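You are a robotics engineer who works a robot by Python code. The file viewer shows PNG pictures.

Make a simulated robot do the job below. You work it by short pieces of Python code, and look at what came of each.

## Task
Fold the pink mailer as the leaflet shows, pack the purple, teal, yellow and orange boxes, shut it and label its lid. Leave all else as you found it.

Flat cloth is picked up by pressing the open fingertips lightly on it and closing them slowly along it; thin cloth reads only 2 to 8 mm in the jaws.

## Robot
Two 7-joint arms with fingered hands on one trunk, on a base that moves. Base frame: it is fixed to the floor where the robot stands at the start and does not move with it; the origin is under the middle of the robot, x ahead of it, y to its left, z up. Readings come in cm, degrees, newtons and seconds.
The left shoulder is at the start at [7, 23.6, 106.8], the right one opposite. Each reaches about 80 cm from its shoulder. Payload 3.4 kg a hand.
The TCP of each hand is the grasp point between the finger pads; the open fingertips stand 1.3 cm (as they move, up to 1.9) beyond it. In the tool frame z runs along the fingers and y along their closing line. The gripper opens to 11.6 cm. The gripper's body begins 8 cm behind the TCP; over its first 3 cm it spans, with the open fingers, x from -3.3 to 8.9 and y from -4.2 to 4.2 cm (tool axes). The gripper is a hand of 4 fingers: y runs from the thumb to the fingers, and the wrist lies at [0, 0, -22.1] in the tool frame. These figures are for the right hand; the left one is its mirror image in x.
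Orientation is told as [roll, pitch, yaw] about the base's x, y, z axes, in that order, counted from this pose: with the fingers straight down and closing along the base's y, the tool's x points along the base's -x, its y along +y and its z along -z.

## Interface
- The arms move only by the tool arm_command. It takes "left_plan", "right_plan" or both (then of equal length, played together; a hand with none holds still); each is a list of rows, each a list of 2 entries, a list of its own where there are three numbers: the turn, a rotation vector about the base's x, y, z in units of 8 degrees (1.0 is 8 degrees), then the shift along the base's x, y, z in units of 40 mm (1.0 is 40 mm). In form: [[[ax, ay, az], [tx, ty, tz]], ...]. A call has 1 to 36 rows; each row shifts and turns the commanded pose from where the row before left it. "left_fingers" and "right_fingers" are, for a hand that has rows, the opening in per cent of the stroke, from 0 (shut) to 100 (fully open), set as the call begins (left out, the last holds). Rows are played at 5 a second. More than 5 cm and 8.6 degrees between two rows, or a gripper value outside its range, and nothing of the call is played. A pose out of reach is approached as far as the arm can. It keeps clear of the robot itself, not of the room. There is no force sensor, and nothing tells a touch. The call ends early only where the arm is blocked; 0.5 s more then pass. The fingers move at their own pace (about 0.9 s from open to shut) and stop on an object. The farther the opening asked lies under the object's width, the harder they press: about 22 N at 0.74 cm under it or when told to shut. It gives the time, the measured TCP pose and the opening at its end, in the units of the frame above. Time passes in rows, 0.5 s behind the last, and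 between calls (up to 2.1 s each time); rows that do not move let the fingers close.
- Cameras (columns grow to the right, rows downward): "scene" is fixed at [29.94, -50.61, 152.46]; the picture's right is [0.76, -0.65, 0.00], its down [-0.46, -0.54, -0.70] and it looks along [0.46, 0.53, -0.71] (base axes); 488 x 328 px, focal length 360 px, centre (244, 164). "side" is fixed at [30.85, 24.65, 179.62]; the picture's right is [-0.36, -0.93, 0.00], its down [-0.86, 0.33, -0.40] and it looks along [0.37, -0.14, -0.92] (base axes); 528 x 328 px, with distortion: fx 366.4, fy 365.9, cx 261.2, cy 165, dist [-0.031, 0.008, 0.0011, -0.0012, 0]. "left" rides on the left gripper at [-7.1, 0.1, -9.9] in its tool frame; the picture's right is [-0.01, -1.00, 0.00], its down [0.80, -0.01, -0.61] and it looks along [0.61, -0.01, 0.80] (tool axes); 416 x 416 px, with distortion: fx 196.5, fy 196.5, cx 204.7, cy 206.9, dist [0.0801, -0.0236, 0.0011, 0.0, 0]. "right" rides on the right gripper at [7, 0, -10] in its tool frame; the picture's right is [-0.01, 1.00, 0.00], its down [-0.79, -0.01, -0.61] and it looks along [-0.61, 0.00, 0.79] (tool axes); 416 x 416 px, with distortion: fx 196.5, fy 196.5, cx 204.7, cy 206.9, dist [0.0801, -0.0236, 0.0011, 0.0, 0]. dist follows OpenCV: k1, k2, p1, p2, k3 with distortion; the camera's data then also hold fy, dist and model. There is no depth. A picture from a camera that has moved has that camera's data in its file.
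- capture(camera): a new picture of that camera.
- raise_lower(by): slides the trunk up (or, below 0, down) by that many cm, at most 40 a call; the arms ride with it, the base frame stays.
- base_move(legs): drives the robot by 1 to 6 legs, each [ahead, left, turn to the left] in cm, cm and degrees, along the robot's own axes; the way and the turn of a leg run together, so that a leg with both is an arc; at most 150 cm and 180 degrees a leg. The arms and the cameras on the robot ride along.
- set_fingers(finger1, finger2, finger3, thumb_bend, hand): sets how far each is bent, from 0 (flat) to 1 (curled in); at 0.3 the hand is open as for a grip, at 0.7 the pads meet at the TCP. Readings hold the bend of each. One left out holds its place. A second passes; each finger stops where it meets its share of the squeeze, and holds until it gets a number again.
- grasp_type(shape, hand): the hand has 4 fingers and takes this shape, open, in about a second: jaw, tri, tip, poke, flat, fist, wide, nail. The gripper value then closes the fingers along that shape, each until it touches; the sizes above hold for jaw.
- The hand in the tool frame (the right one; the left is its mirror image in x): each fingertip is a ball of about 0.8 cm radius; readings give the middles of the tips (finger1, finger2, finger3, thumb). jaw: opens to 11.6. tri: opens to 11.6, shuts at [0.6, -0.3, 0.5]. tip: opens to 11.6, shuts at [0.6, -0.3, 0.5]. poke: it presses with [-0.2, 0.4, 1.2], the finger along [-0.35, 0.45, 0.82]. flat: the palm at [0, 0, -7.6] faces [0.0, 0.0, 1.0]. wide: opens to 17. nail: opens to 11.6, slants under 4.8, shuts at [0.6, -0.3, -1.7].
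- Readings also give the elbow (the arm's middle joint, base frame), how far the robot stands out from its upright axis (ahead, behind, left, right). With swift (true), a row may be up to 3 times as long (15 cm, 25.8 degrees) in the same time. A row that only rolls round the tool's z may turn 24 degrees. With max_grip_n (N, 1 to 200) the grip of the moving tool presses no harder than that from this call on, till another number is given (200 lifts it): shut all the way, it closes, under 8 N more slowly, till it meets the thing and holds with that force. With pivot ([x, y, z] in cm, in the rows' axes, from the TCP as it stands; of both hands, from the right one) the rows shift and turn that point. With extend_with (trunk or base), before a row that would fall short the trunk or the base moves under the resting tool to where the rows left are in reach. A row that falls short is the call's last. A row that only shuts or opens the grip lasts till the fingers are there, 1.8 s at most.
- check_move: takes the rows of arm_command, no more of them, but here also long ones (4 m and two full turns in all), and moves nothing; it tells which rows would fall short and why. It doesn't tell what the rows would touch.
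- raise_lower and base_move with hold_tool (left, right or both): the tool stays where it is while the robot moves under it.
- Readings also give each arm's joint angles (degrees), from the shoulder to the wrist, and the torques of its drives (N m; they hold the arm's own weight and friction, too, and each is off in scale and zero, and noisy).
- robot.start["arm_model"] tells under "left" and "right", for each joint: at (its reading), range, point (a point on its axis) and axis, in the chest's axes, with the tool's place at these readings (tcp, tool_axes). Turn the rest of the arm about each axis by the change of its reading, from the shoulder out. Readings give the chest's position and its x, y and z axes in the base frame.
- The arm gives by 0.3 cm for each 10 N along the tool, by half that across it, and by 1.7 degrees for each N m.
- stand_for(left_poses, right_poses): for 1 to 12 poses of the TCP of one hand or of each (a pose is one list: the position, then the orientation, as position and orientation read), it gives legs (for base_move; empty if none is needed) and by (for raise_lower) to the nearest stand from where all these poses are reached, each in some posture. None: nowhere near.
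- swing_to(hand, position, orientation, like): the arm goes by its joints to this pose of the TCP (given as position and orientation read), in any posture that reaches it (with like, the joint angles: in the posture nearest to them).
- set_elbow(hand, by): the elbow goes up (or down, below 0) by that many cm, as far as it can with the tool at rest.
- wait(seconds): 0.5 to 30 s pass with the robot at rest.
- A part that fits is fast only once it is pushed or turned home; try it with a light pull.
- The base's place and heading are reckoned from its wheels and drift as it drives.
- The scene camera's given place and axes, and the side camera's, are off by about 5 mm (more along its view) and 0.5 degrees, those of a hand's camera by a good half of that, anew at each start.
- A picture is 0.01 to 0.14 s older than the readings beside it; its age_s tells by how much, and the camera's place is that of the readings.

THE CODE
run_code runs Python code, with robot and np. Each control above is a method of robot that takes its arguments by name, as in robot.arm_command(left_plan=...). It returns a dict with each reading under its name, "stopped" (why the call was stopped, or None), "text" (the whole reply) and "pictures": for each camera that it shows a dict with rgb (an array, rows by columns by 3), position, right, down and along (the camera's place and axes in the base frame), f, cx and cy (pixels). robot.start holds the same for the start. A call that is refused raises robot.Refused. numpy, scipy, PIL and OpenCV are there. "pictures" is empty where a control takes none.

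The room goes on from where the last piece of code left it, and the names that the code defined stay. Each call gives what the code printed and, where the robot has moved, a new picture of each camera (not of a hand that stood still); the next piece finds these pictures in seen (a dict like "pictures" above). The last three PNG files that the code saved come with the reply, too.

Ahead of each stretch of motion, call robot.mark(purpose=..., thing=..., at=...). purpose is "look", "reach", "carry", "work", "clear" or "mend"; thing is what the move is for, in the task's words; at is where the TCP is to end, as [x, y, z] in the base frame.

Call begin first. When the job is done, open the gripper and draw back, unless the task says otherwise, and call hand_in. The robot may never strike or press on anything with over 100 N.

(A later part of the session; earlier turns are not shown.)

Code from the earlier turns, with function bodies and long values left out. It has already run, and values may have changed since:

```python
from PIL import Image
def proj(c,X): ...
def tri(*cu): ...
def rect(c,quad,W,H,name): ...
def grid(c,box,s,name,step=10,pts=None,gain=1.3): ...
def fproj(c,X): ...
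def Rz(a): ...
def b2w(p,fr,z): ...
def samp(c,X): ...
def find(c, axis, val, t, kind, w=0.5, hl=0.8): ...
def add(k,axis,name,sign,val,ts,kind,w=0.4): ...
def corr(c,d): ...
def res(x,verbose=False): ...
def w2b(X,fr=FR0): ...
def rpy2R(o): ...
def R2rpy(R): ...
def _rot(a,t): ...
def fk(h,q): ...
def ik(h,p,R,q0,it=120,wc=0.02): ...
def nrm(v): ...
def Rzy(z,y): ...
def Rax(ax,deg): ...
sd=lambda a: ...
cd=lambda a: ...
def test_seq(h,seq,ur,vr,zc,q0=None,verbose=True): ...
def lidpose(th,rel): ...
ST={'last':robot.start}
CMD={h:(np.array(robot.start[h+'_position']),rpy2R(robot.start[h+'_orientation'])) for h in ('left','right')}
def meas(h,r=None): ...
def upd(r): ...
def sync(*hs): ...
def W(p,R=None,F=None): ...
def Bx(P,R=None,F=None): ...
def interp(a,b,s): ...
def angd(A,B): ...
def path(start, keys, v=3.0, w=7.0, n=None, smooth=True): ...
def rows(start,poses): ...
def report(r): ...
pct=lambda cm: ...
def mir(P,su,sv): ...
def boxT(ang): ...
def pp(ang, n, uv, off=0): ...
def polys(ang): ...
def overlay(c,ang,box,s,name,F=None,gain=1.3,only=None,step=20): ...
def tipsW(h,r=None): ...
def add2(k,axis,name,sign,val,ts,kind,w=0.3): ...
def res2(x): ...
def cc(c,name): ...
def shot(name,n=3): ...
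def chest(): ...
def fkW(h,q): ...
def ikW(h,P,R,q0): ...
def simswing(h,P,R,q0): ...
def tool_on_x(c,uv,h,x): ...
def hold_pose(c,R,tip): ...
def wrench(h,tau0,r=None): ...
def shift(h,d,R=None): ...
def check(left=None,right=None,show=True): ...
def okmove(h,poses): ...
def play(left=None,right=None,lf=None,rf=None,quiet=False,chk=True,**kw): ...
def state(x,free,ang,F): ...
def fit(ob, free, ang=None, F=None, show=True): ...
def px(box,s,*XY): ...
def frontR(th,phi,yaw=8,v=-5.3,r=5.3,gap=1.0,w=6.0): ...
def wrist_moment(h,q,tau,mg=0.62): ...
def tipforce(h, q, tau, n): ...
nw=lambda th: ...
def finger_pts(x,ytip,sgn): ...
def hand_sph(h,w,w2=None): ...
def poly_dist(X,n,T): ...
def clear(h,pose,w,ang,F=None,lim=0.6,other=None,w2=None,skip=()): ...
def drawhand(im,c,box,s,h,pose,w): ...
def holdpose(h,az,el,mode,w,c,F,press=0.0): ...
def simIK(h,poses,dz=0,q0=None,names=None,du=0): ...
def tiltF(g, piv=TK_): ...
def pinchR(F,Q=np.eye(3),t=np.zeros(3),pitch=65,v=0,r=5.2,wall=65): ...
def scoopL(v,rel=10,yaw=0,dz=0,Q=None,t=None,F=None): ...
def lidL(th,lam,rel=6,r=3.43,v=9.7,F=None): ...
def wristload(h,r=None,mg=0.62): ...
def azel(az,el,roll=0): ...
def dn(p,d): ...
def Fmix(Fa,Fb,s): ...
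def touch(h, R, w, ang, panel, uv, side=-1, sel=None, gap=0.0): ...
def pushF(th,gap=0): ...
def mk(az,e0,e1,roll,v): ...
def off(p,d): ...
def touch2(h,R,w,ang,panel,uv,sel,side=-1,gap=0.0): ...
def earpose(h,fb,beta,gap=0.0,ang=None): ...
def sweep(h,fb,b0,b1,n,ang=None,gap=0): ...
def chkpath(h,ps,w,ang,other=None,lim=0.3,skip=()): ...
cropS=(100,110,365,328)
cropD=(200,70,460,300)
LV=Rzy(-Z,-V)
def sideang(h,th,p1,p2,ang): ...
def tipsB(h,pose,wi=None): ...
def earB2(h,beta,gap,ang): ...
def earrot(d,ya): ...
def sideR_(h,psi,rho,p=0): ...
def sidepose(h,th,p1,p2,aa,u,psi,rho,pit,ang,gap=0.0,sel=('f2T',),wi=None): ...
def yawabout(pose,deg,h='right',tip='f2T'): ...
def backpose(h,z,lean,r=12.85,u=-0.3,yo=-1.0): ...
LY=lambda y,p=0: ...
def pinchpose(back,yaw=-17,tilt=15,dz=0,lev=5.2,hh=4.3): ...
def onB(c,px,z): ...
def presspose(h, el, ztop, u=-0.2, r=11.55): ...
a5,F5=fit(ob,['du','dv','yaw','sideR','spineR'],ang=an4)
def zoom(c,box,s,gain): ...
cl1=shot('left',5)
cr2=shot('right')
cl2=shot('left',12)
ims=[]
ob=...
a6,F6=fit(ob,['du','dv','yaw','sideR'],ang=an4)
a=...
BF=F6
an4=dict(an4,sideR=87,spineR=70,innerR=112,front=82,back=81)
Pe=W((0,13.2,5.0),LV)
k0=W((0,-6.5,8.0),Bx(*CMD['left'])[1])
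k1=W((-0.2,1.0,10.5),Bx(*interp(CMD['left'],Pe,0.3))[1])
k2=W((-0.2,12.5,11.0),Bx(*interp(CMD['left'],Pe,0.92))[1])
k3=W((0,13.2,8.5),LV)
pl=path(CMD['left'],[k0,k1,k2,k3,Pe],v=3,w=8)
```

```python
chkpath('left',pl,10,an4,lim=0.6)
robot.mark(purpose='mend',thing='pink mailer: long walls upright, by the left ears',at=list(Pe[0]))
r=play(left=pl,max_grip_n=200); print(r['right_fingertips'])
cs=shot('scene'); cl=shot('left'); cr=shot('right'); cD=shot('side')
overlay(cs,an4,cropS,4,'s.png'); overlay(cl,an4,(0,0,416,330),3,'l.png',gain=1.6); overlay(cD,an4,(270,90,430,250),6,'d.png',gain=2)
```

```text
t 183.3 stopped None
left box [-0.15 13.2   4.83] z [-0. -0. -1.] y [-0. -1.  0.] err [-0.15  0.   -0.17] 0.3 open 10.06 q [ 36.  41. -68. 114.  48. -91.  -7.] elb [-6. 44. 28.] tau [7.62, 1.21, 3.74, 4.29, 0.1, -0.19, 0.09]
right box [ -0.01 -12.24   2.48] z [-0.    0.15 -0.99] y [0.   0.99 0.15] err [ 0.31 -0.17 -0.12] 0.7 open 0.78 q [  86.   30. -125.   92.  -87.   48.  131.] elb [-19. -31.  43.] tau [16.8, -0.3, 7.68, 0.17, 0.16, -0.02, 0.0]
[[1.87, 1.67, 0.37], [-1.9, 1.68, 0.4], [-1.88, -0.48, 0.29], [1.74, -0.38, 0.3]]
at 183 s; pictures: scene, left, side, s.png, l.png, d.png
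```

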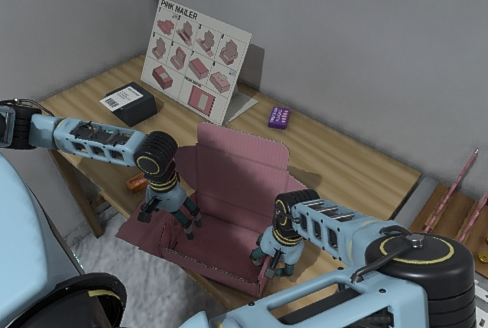

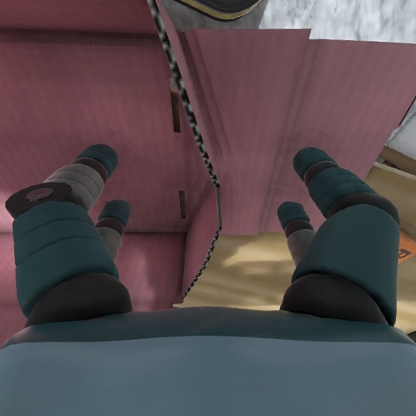

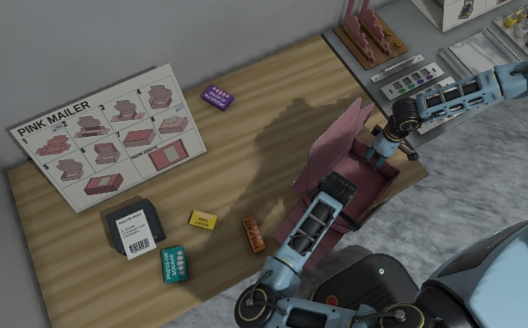

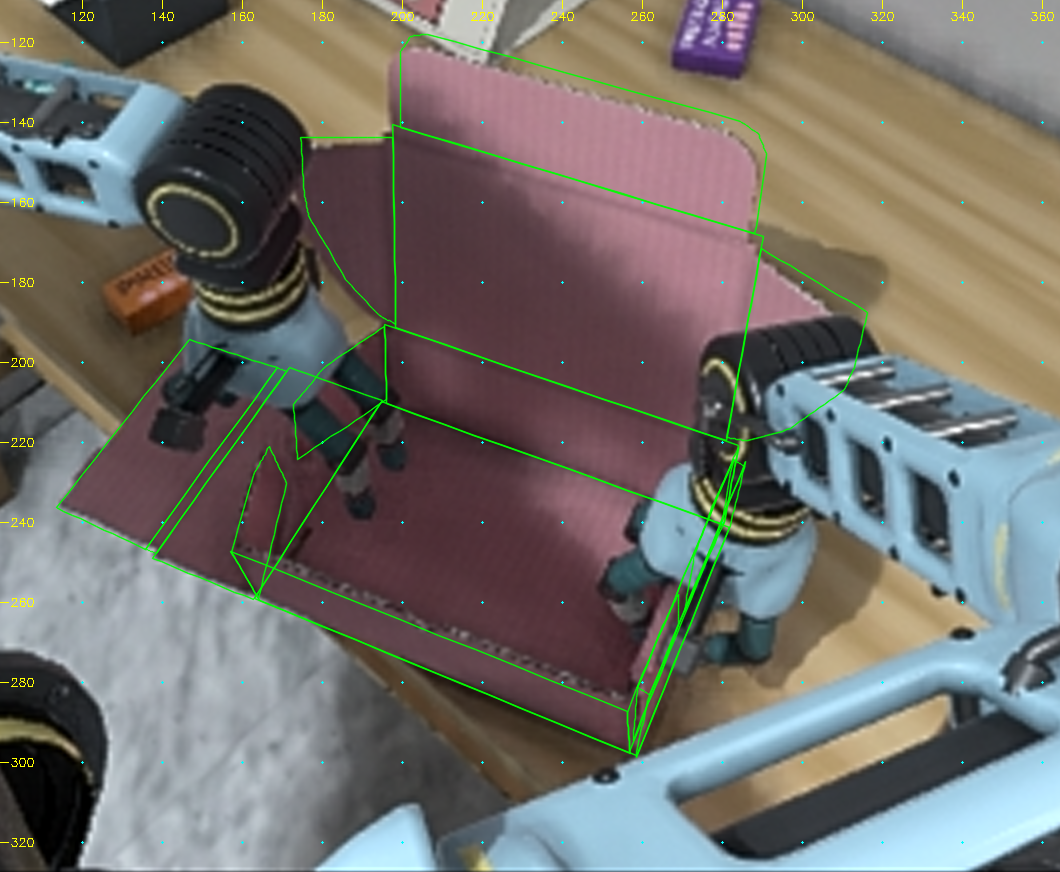

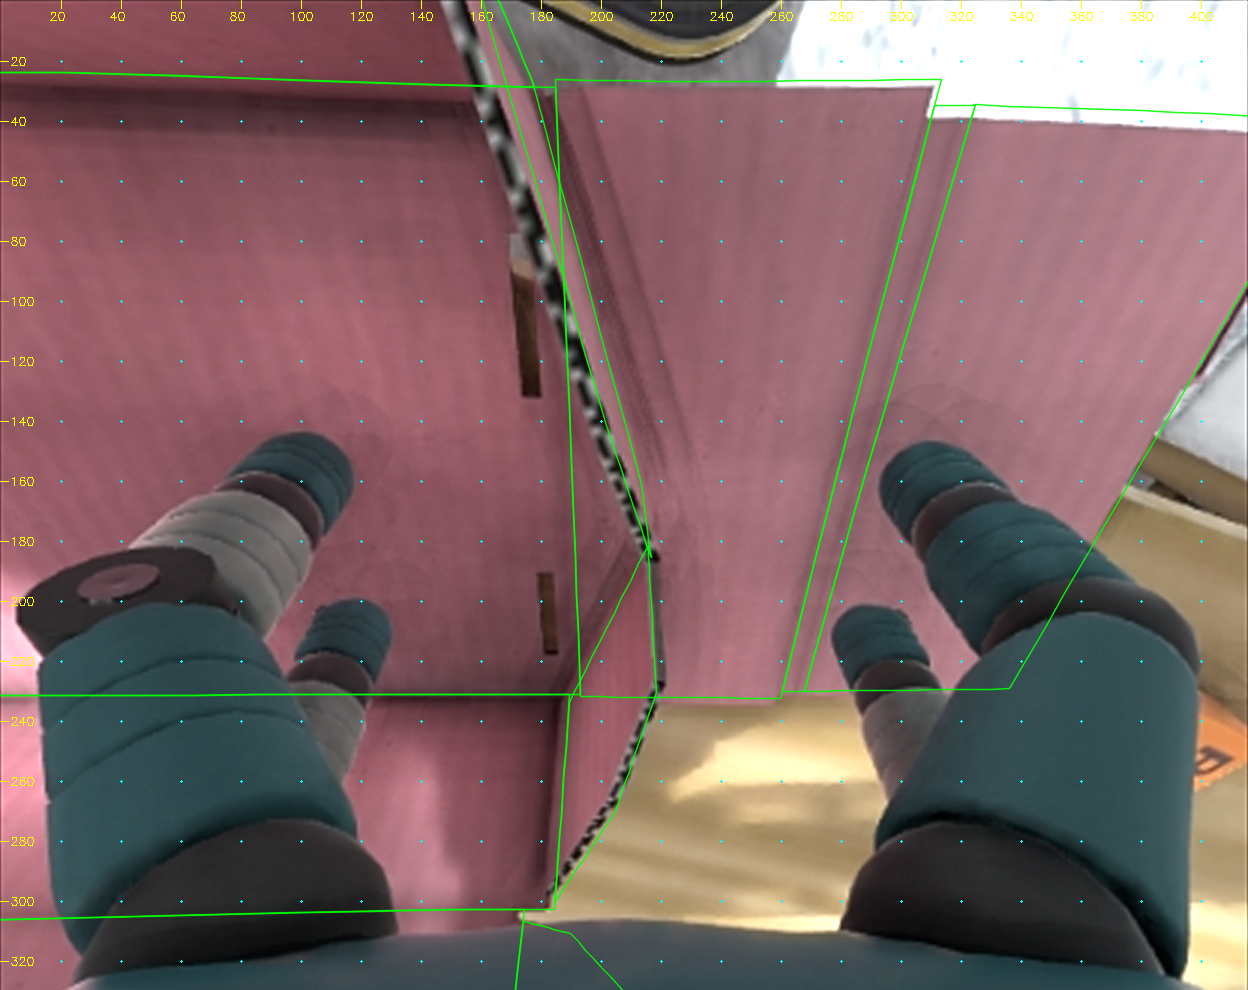

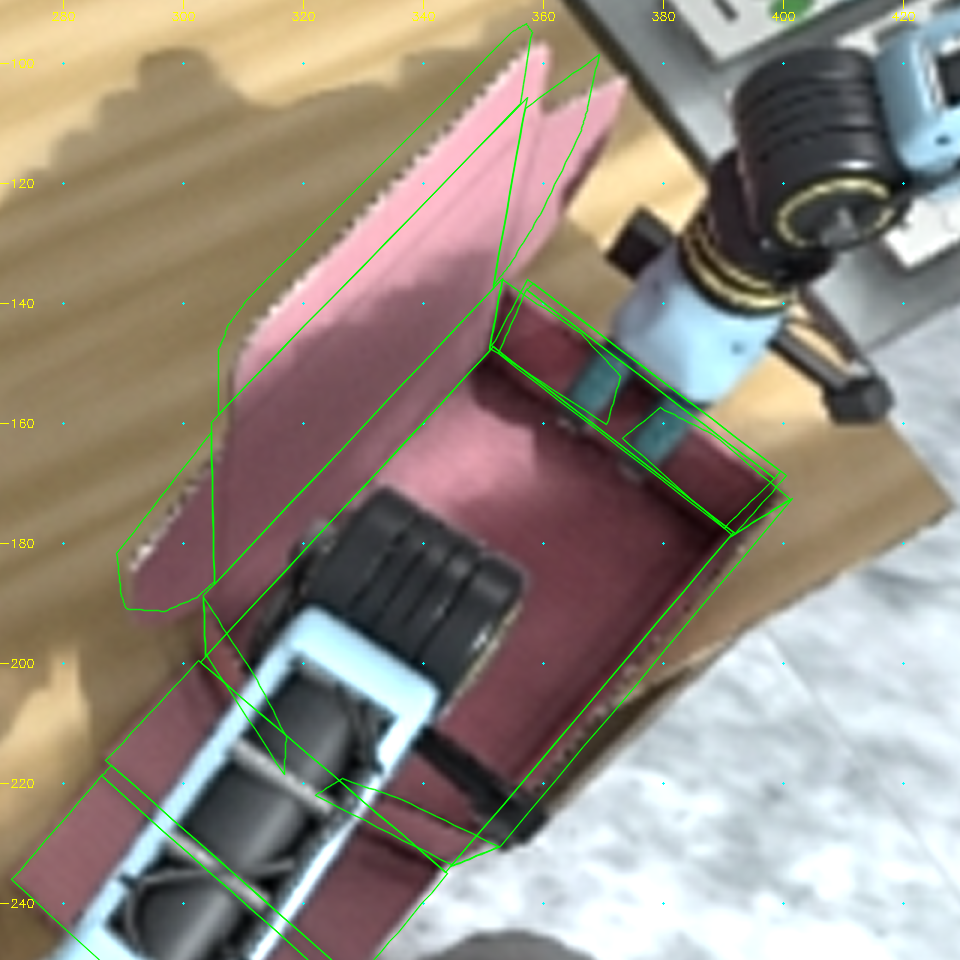

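```python
Pe2=W((0.1,13.35,4.9),LV)
r=play(left=[Pe2]*5,lf=0,quiet=True); print(r['left_fingertips'],Bx(meas('left')[0]))
Pe3=W((0.1,13.35,3.9),LV)
r=play(left=path(Pe2,[Pe3],n=3)); print(r['left_fingertips'],r['right_fingertips'])
an4=dict(an4,front=89,back=89)
cs=shot('scene'); cl=shot('left'); cr=shot('right'); cD=shot('side')
overlay(cs,an4,cropS,4,'s.png'); overlay(cr,an4,(140,0,416,310),4,'r.png',gain=2.4,only=['base','sideR','spineR','innerR','front']); overlay(cD,an4,(270,90,430,250),6,'d.png',gain=2)
```

```text
[[-1.9, 4.23, 0.51], [1.87, 4.31, 0.51], [1.85, -3.8, 0.53], [-1.77, -3.65, 0.6]] [ 0.1  13.39  4.69]
t 186.3 stopped None
left box [-0.01 13.37  3.8 ] z [-0.   -0.01 -1.  ] y [-0.   -1.    0.01] err [-0.11  0.02 -0.1 ] 0.4 open 1.78 q [ 36.  41. -68. 113.  48. -89.  -8.] elb [-6. 43. 28.] tau [7.23, 0.7, 3.64, 3.83, 0.1, 0.0, 0.2]
right box [ -0.02 -12.23   2.48] z [-0.    0.15 -0.99] y [0.   0.99 0.15] err [ 0.31 -0.17 -0.12] 0.7 open 0.78 q [  86.   30. -125.   92.  -87.   48.  131.] elb [-19. -31.  43.] tau [17.27, 0.11, 7.63, 0.31, 0.12, -0.04, 0.01]
[[-1.89, 2.23, 0.54], [1.83, 2.2, 0.6], [1.91, -1.73, 0.51], [-1.79, -1.45, 0.51]] [[1.87, 1.67, 0.37], [-1.9, 1.68, 0.4], [-1.88, -0.48, 0.29], [1.74, -0.38, 0.3]]
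at 187 s; pictures: scene, left, side, s.png, r.png, d.png
```

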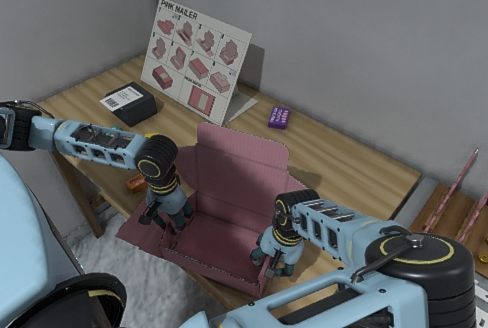

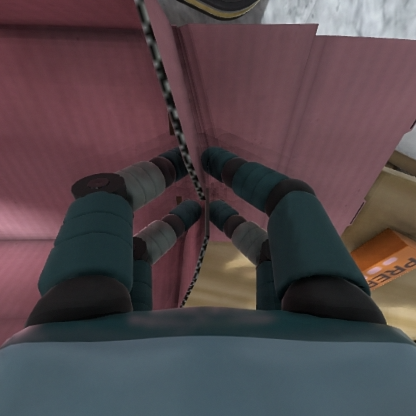

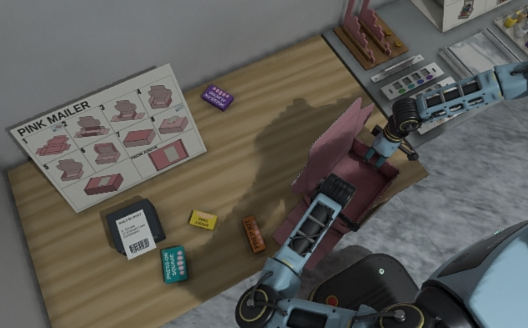

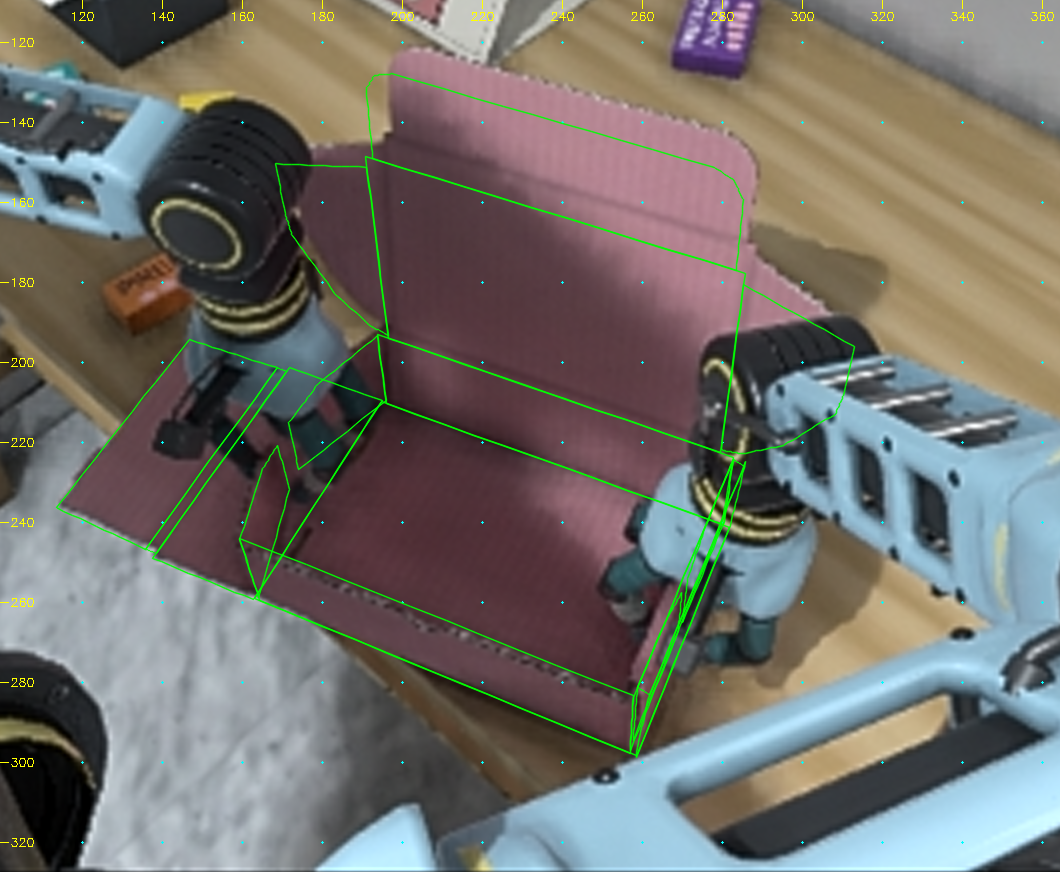

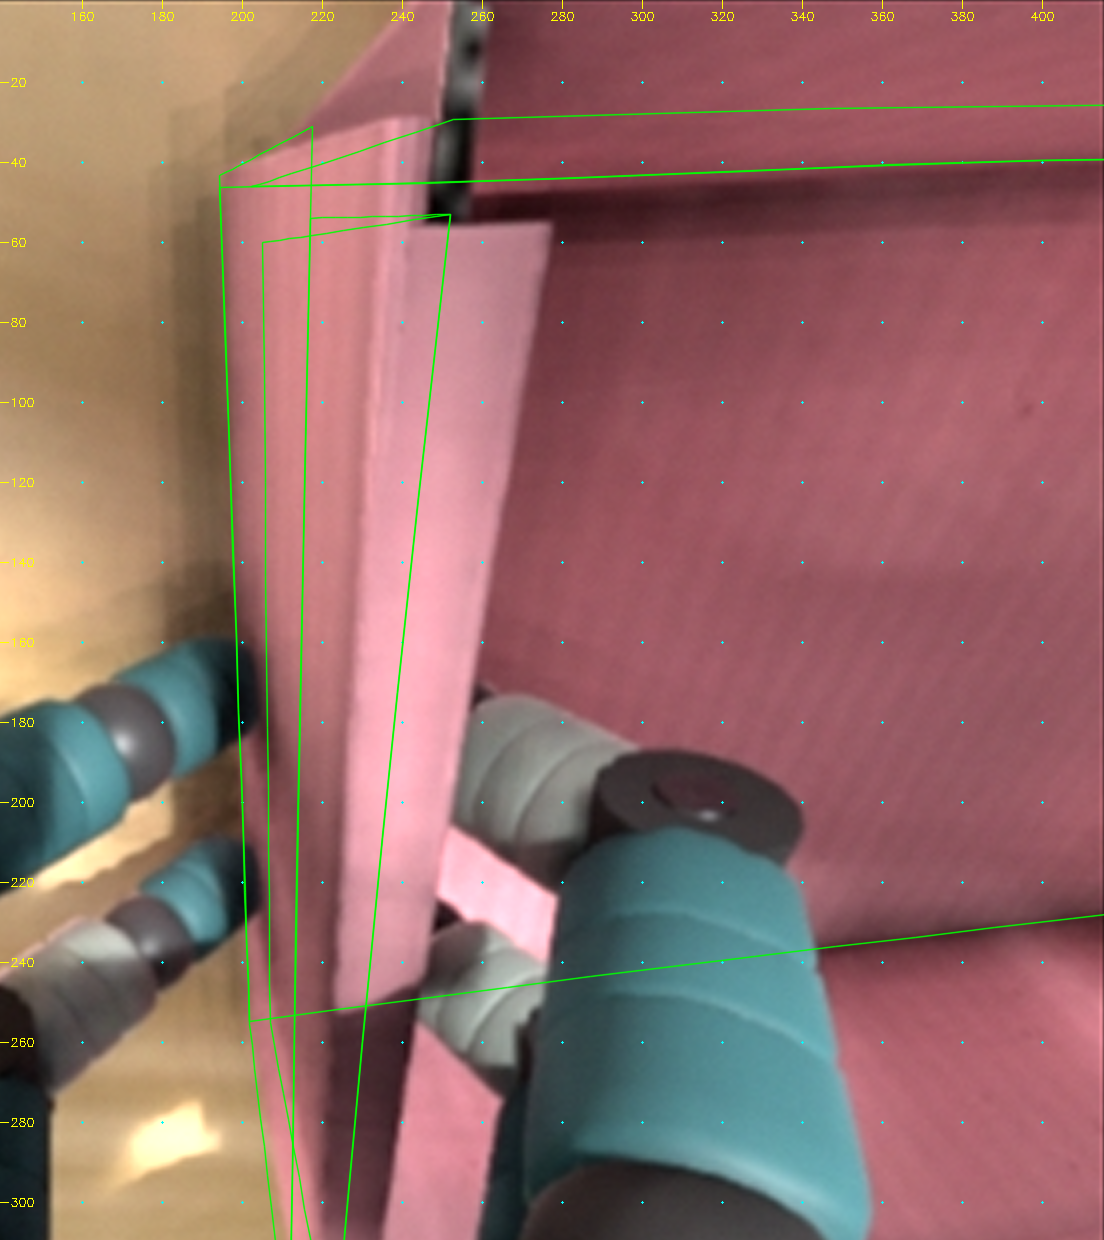

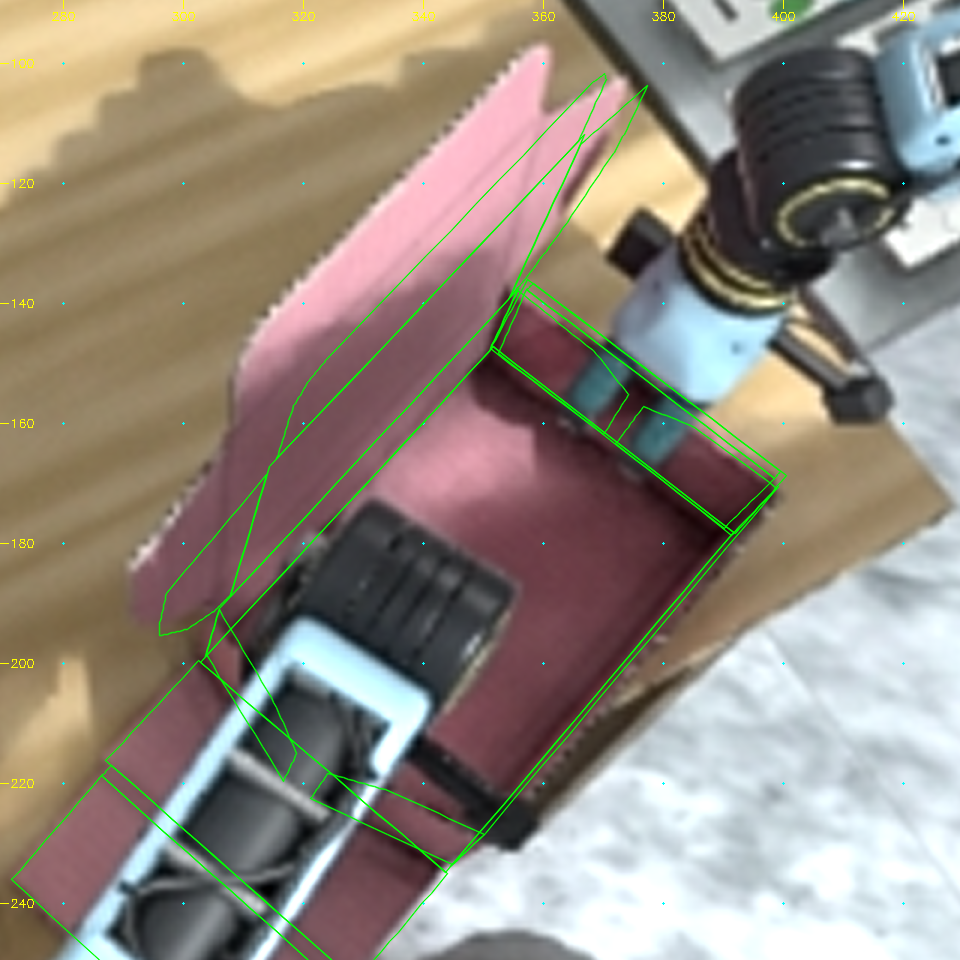

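```python
Pe4=W((0.1,13.35,2.95),LV)
r=play(left=path(CMD['left'],[Pe4],n=3)); print(r['left_fingertips'],r['right_fingertips'])
cs=shot('scene'); cl=shot('left'); cr=shot('right'); cD=shot('side')
overlay(cs,an4,cropS,4,'s.png'); overlay(cr,an4,(140,0,416,310),4,'r.png',gain=2.4,only=['base','sideR','spineR','innerR','front']); overlay(cl,an4,(0,0,416,330),3,'l.png',gain=1.6)
```

```text
t 188.0 stopped None
left box [ 0.08 13.4   3.21] z [ 0.   -0.01 -1.  ] y [ 0.   -1.    0.01] err [-0.02  0.05  0.26] 0.4 open 0.0 q [ 35.  40. -68. 112.  47. -88.  -8.] elb [-6. 43. 28.] tau [3.98, 2.18, 0.92, 1.24, -0.14, 1.0, 0.04]
right box [ -0.18 -12.21   2.53] z [-0.    0.15 -0.99] y [-0.    0.99  0.15] err [ 0.15 -0.15 -0.07] 0.5 open 0.78 q [  86.   30. -125.   92.  -87.   48.  131.] elb [-19. -31.  43.] tau [15.9, -1.15, 7.55, 0.6, 0.32, 0.02, -0.04]
[[-1.91, 1.08, 0.32], [1.9, 0.68, 0.38], [1.77, -0.6, 0.38], [-1.79, -0.23, 0.35]] [[1.87, 1.67, 0.37], [-1.9, 1.68, 0.4], [-1.88, -0.48, 0.29], [1.74, -0.38, 0.3]]
at 188 s; pictures: scene, left, side, s.png, r.png, l.png
```

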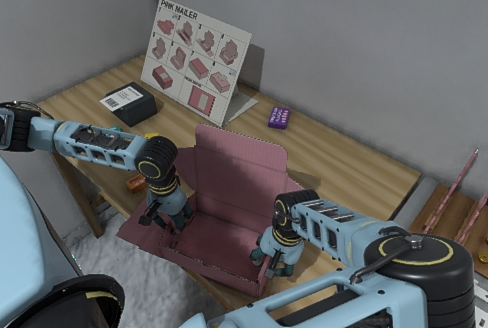

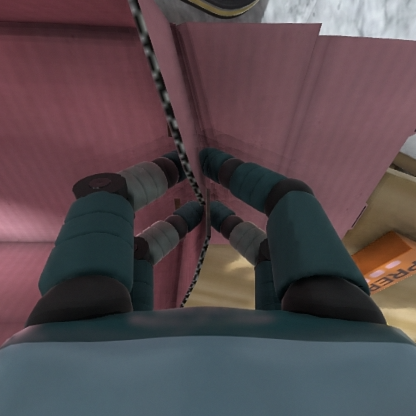

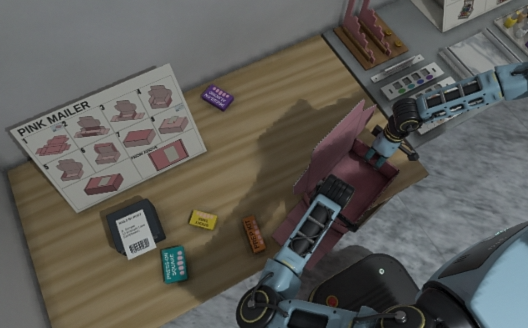

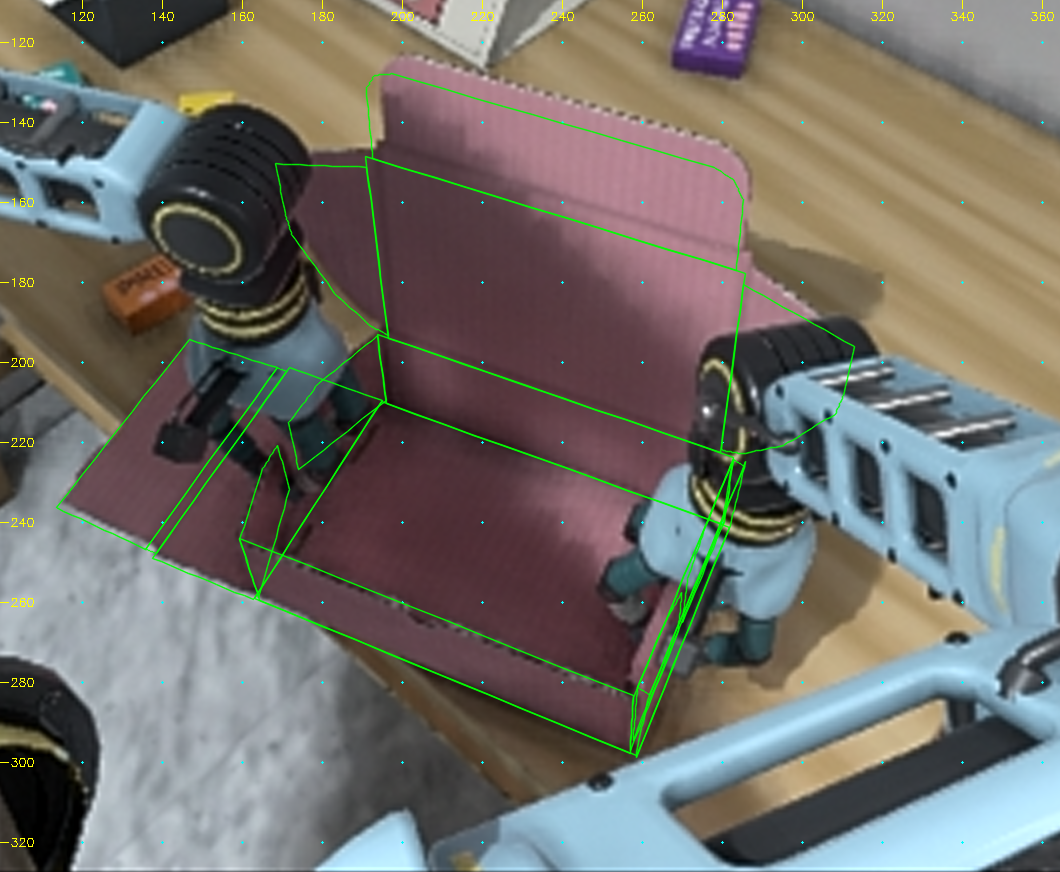

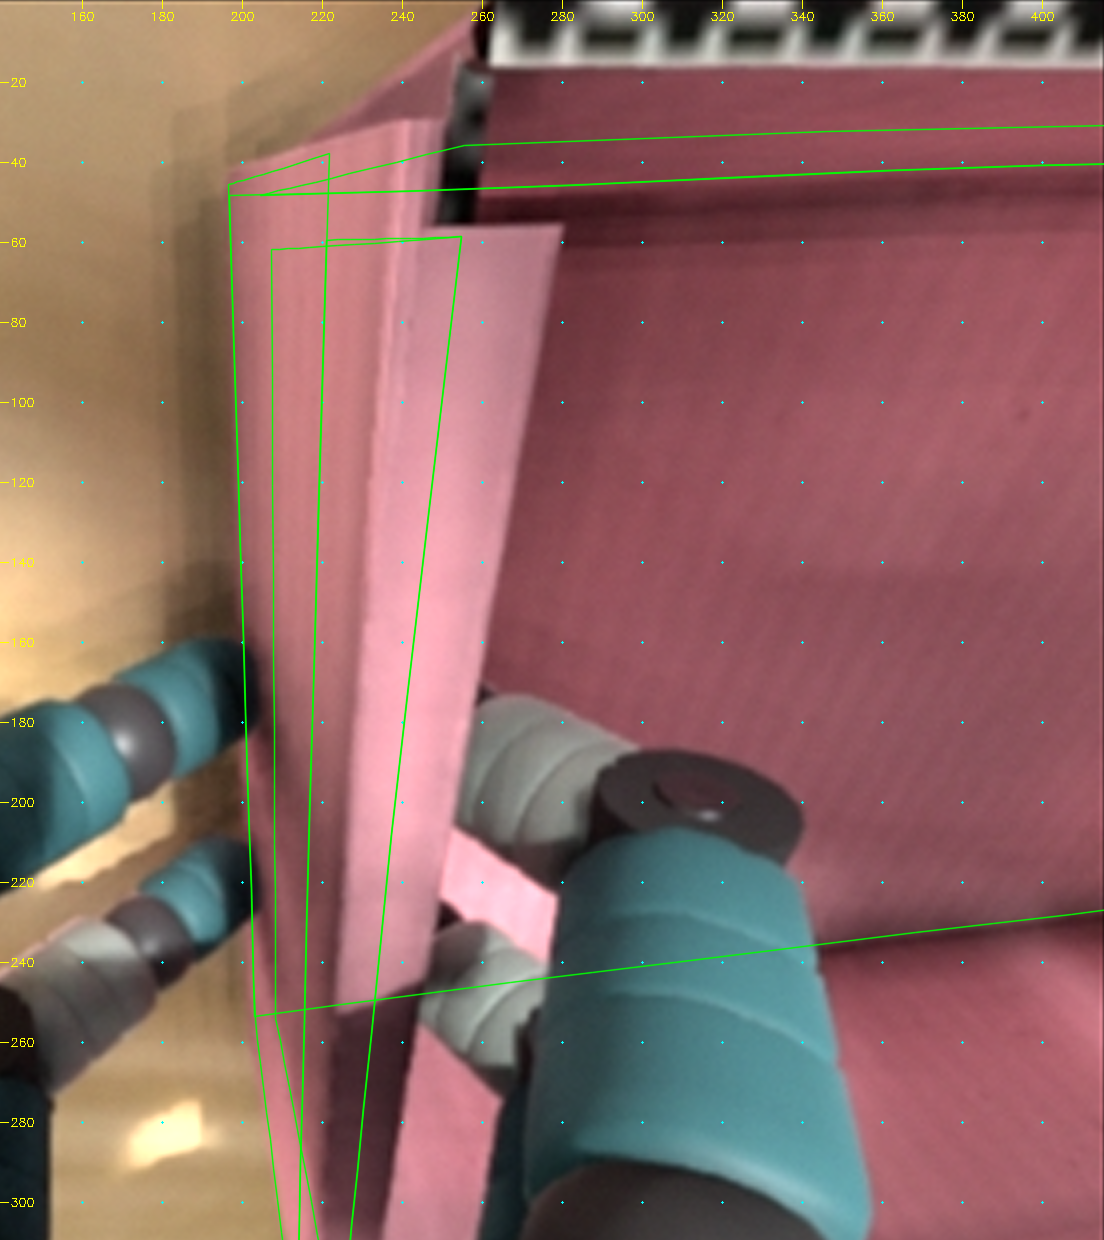

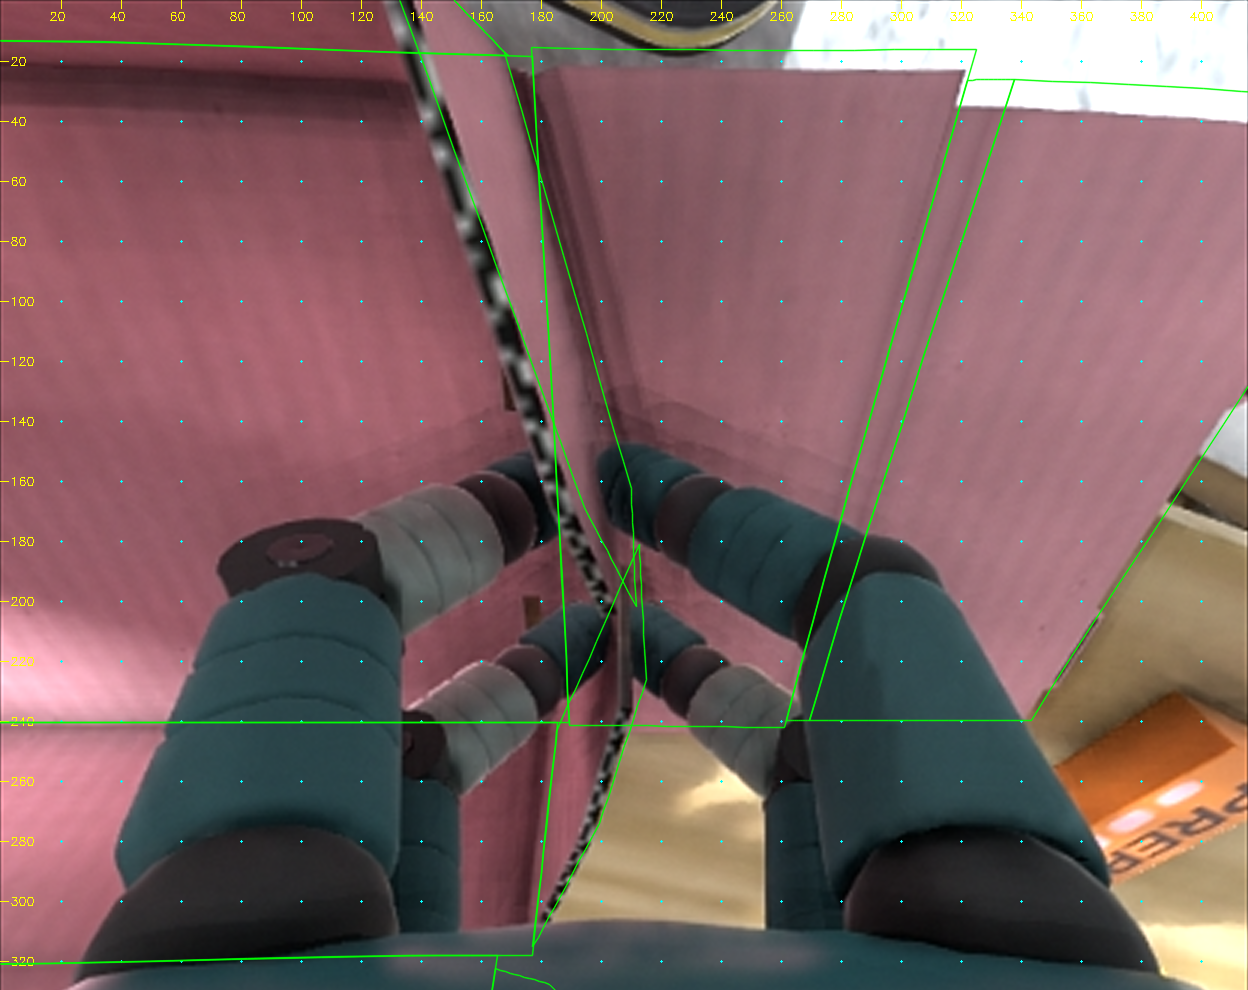

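```python
Pe5=W((0.1,13.35,2.55),LV)
r=play(left=[CMD['left'],Pe5,Pe5],max_grip_n=11); print(r['left_fingertips'],r['right_fingertips'])
cs=shot('scene'); cl=shot('left'); cr=shot('right'); cD=shot('side')
overlay(cs,an4,cropS,4,'s.png'); overlay(cr,an4,(140,0,416,310),4,'r.png',gain=2.4,only=['base','sideR','spineR','innerR','front']); overlay(cD,an4,(270,90,430,250),6,'d.png',gain=2)
```

```text
t 189.2 stopped None
left box [ 0.12 13.54  2.94] z [ 0.   -0.01 -1.  ] y [ 0.   -1.    0.01] err [0.02 0.19 0.39] 0.3 open 0.0 q [ 35.  40. -68. 112.  47. -88.  -8.] elb [-6. 44. 28.] tau [4.03, -0.99, 1.05, 1.99, 0.05, 1.94, 0.01]
right box [ -0.18 -12.21   2.53] z [-0.    0.15 -0.99] y [-0.    0.99  0.15] err [ 0.15 -0.15 -0.07] 0.5 open 0.78 q [  86.   30. -125.   92.  -87.   48.  131.] elb [-19. -31.  43.] tau [17.38, -0.67, 8.12, 0.83, 0.27, -0.21, -0.02]
[[-1.91, 1.08, 0.32], [1.91, 0.62, 0.26], [1.86, -0.87, 0.43], [-1.88, -0.3, 0.33]] [[1.87, 1.67, 0.37], [-1.9, 1.68, 0.4], [-1.88, -0.48, 0.29], [1.74, -0.38, 0.3]]
at 189 s; pictures: scene, side, s.png, r.png, d.png
```

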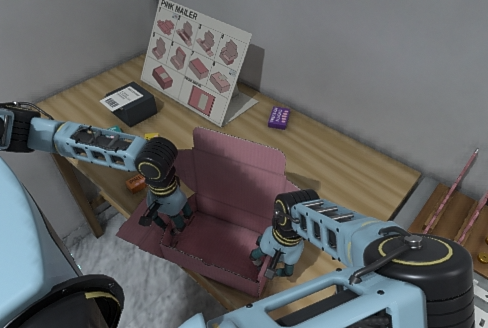

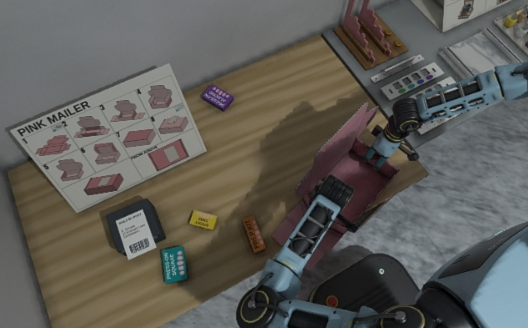

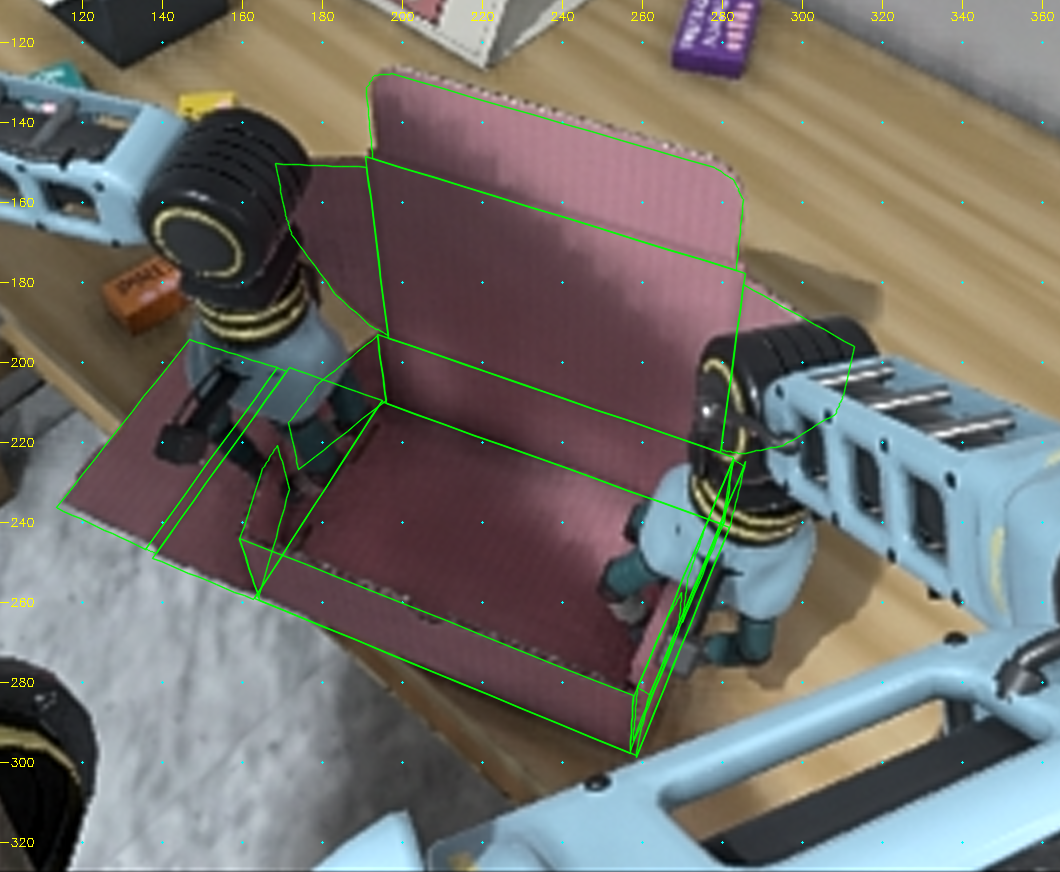

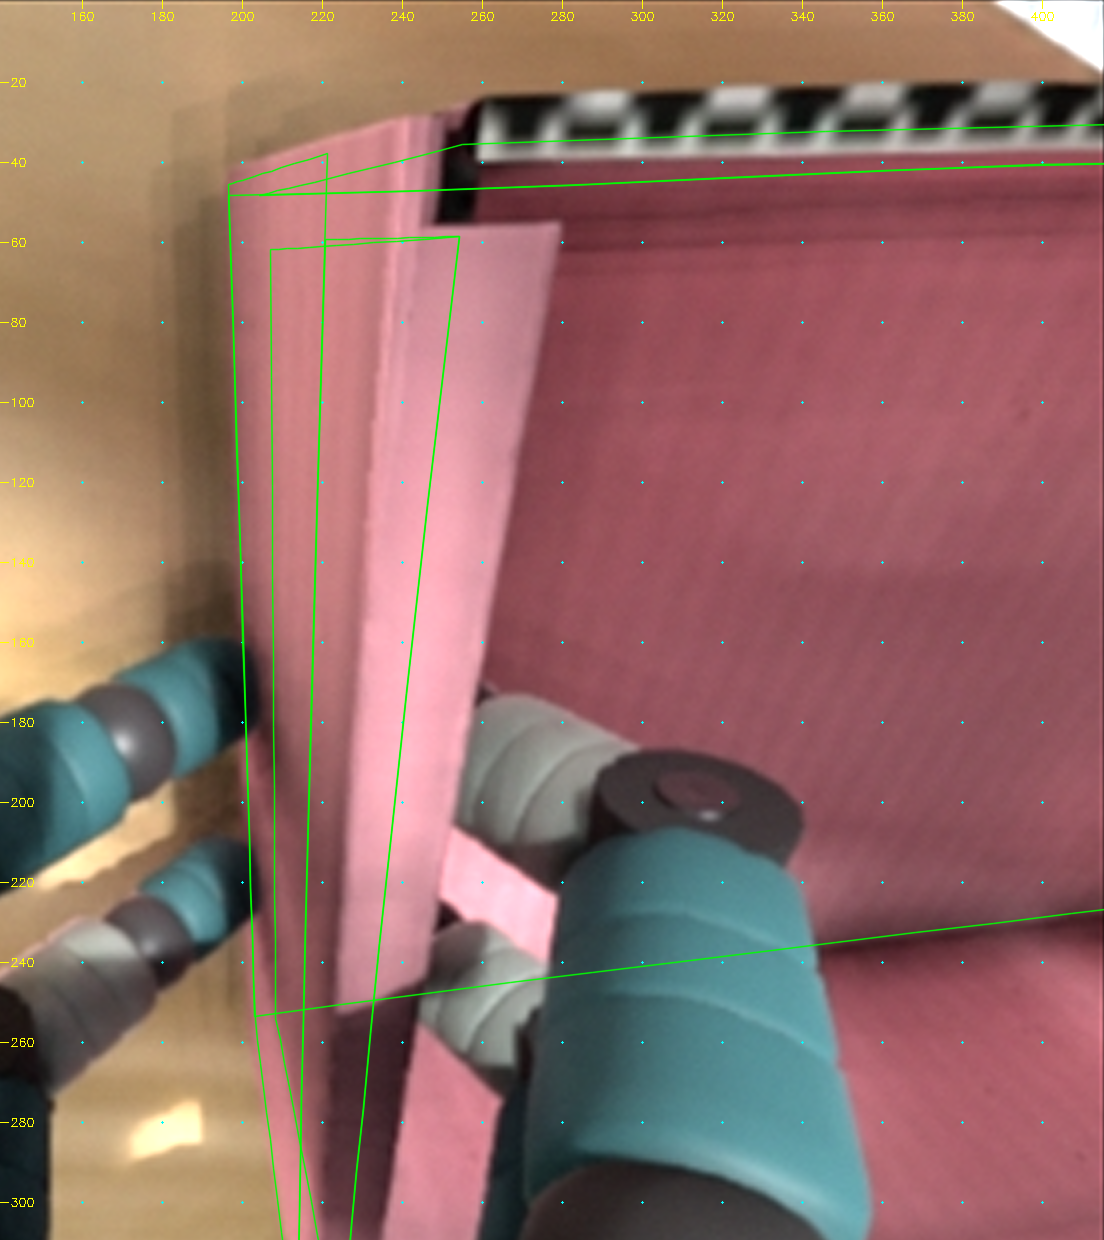

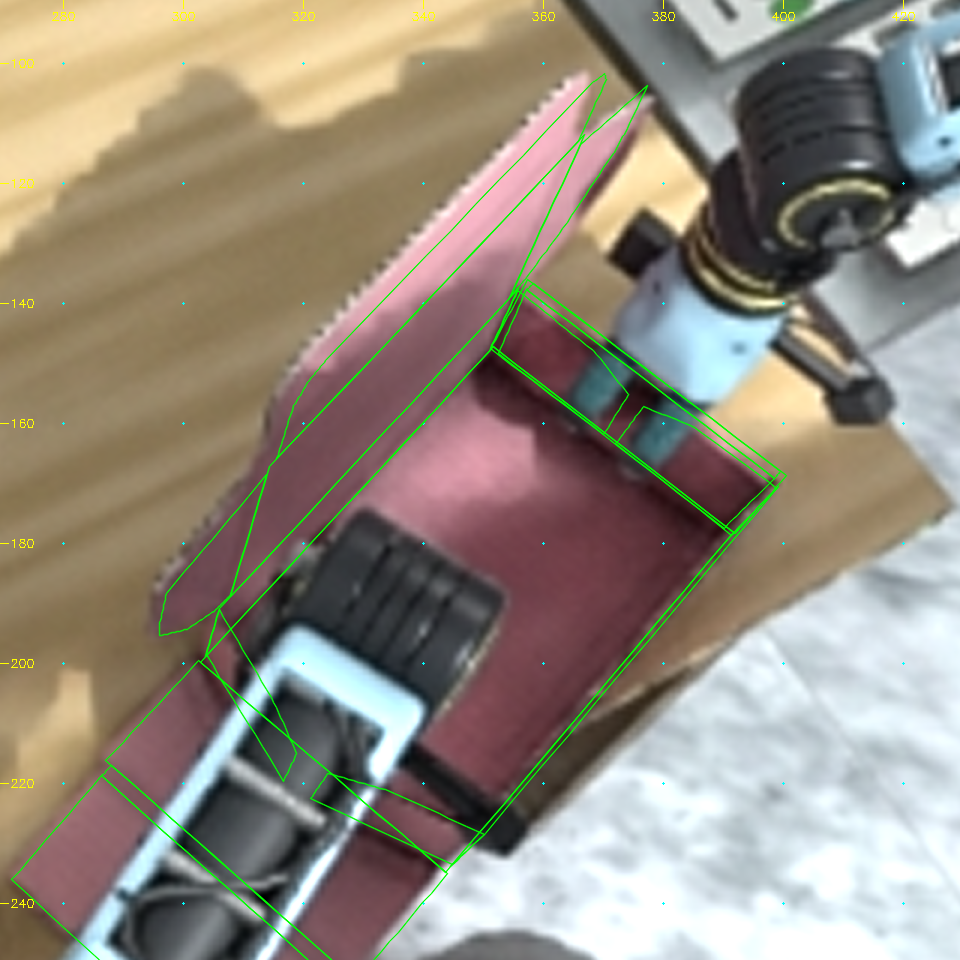

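```python
print(CMD)
print(an4)
print(BF)
for c in ['scene','side','left','right']:
    shot(c,1)
```

```text
{'left': (array([50.96, -1.36, 78.62]), array([[ 0.9 ,  0.44,  0.  ],
       [ 0.44, -0.9 ,  0.  ],
       [ 0.  ,  0.  , -1.  ]])), 'right': (array([ 61.75, -24.37,  78.67]), array([[-0.89, -0.44, -0.07],
       [-0.45,  0.88,  0.14],
       [-0.  ,  0.16, -0.99]]))}
{'front': 89, 'back': 89, 'lid': 0, 'earBL': 71, 'earBR': 90, 'earFL': 73, 'earFR': 90, 'sideR': 87, 'spineR': 70, 'innerR': 112}
{'o': array([ 56.74, -13.39,  76.07]), 'a': np.float64(26.075420808681802)}
at 189 s; pictures: none, as the robot has not moved
```

```python
cS=shot('scene',3); cD=shot('side',3); cL=shot('left',3); cR=shot('right',3)
a=grid(cS,cropS,3.5,None,step=20); b=grid(cD,cropD,3.5,None,step=20)
H=max(a.shape[0],b.shape[0])
def padH(x,H): return np.pad(x,((0,H-x.shape[0]),(0,0),(0,0)))
Image.fromarray(np.hstack([padH(a,H),padH(b,H)])).save('a.png')
grid(cL,(0,0,416,416),2.4,'b.png',step=0); grid(cR,(0,0,416,416),2.4,'c.png',step=0)
report(ST['last'])
print(ST['last'].keys())
```

```text
t 189.2 stopped None
left box [ 0.12 13.54  2.94] z [ 0.   -0.01 -1.  ] y [ 0.   -1.    0.01] err [0.02 0.19 0.39] 0.3 open 0.0 q [ 35.  40. -68. 112.  47. -88.  -8.] elb [-6. 44. 28.] tau [4.03, -0.99, 1.05, 1.99, 0.05, 1.94, 0.01]
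right box [ -0.18 -12.21   2.53] z [-0.    0.15 -0.99] y [-0.    0.99  0.15] err [ 0.15 -0.15 -0.07] 0.5 open 0.78 q [  86.   30. -125.   92.  -87.   48.  131.] elb [-19. -31.  43.] tau [17.38, -0.67, 8.12, 0.83, 0.27, -0.21, -0.02]
dict_keys(['stopped', 'text', 'clock', 'left_position', 'left_orientation', 'left_opening', 'left_shape', 'left_bend', 'left_fingertips', 'left_joint angles', 'left_joint torques', 'left_elbow', 'right_position', 'right_orientation', 'right_opening', 'right_shape', 'right_bend', 'right_fingertips', 'right_joint angles', 'right_joint torques', 'right_elbow', 'trunk travel left (down, up)', 'robot x, y, heading', 'stands out', 'chest position', 'chest axes', 'pictures', 'arm_model', "left joints allow a turn about the tool's z of", "right joints allow a turn about the tool's z of", 'right hand out of reach, approached as far as the arm can', 'stopped in row 8 (right hand)'])
at 189 s; pictures: a.png, b.png, c.png
```

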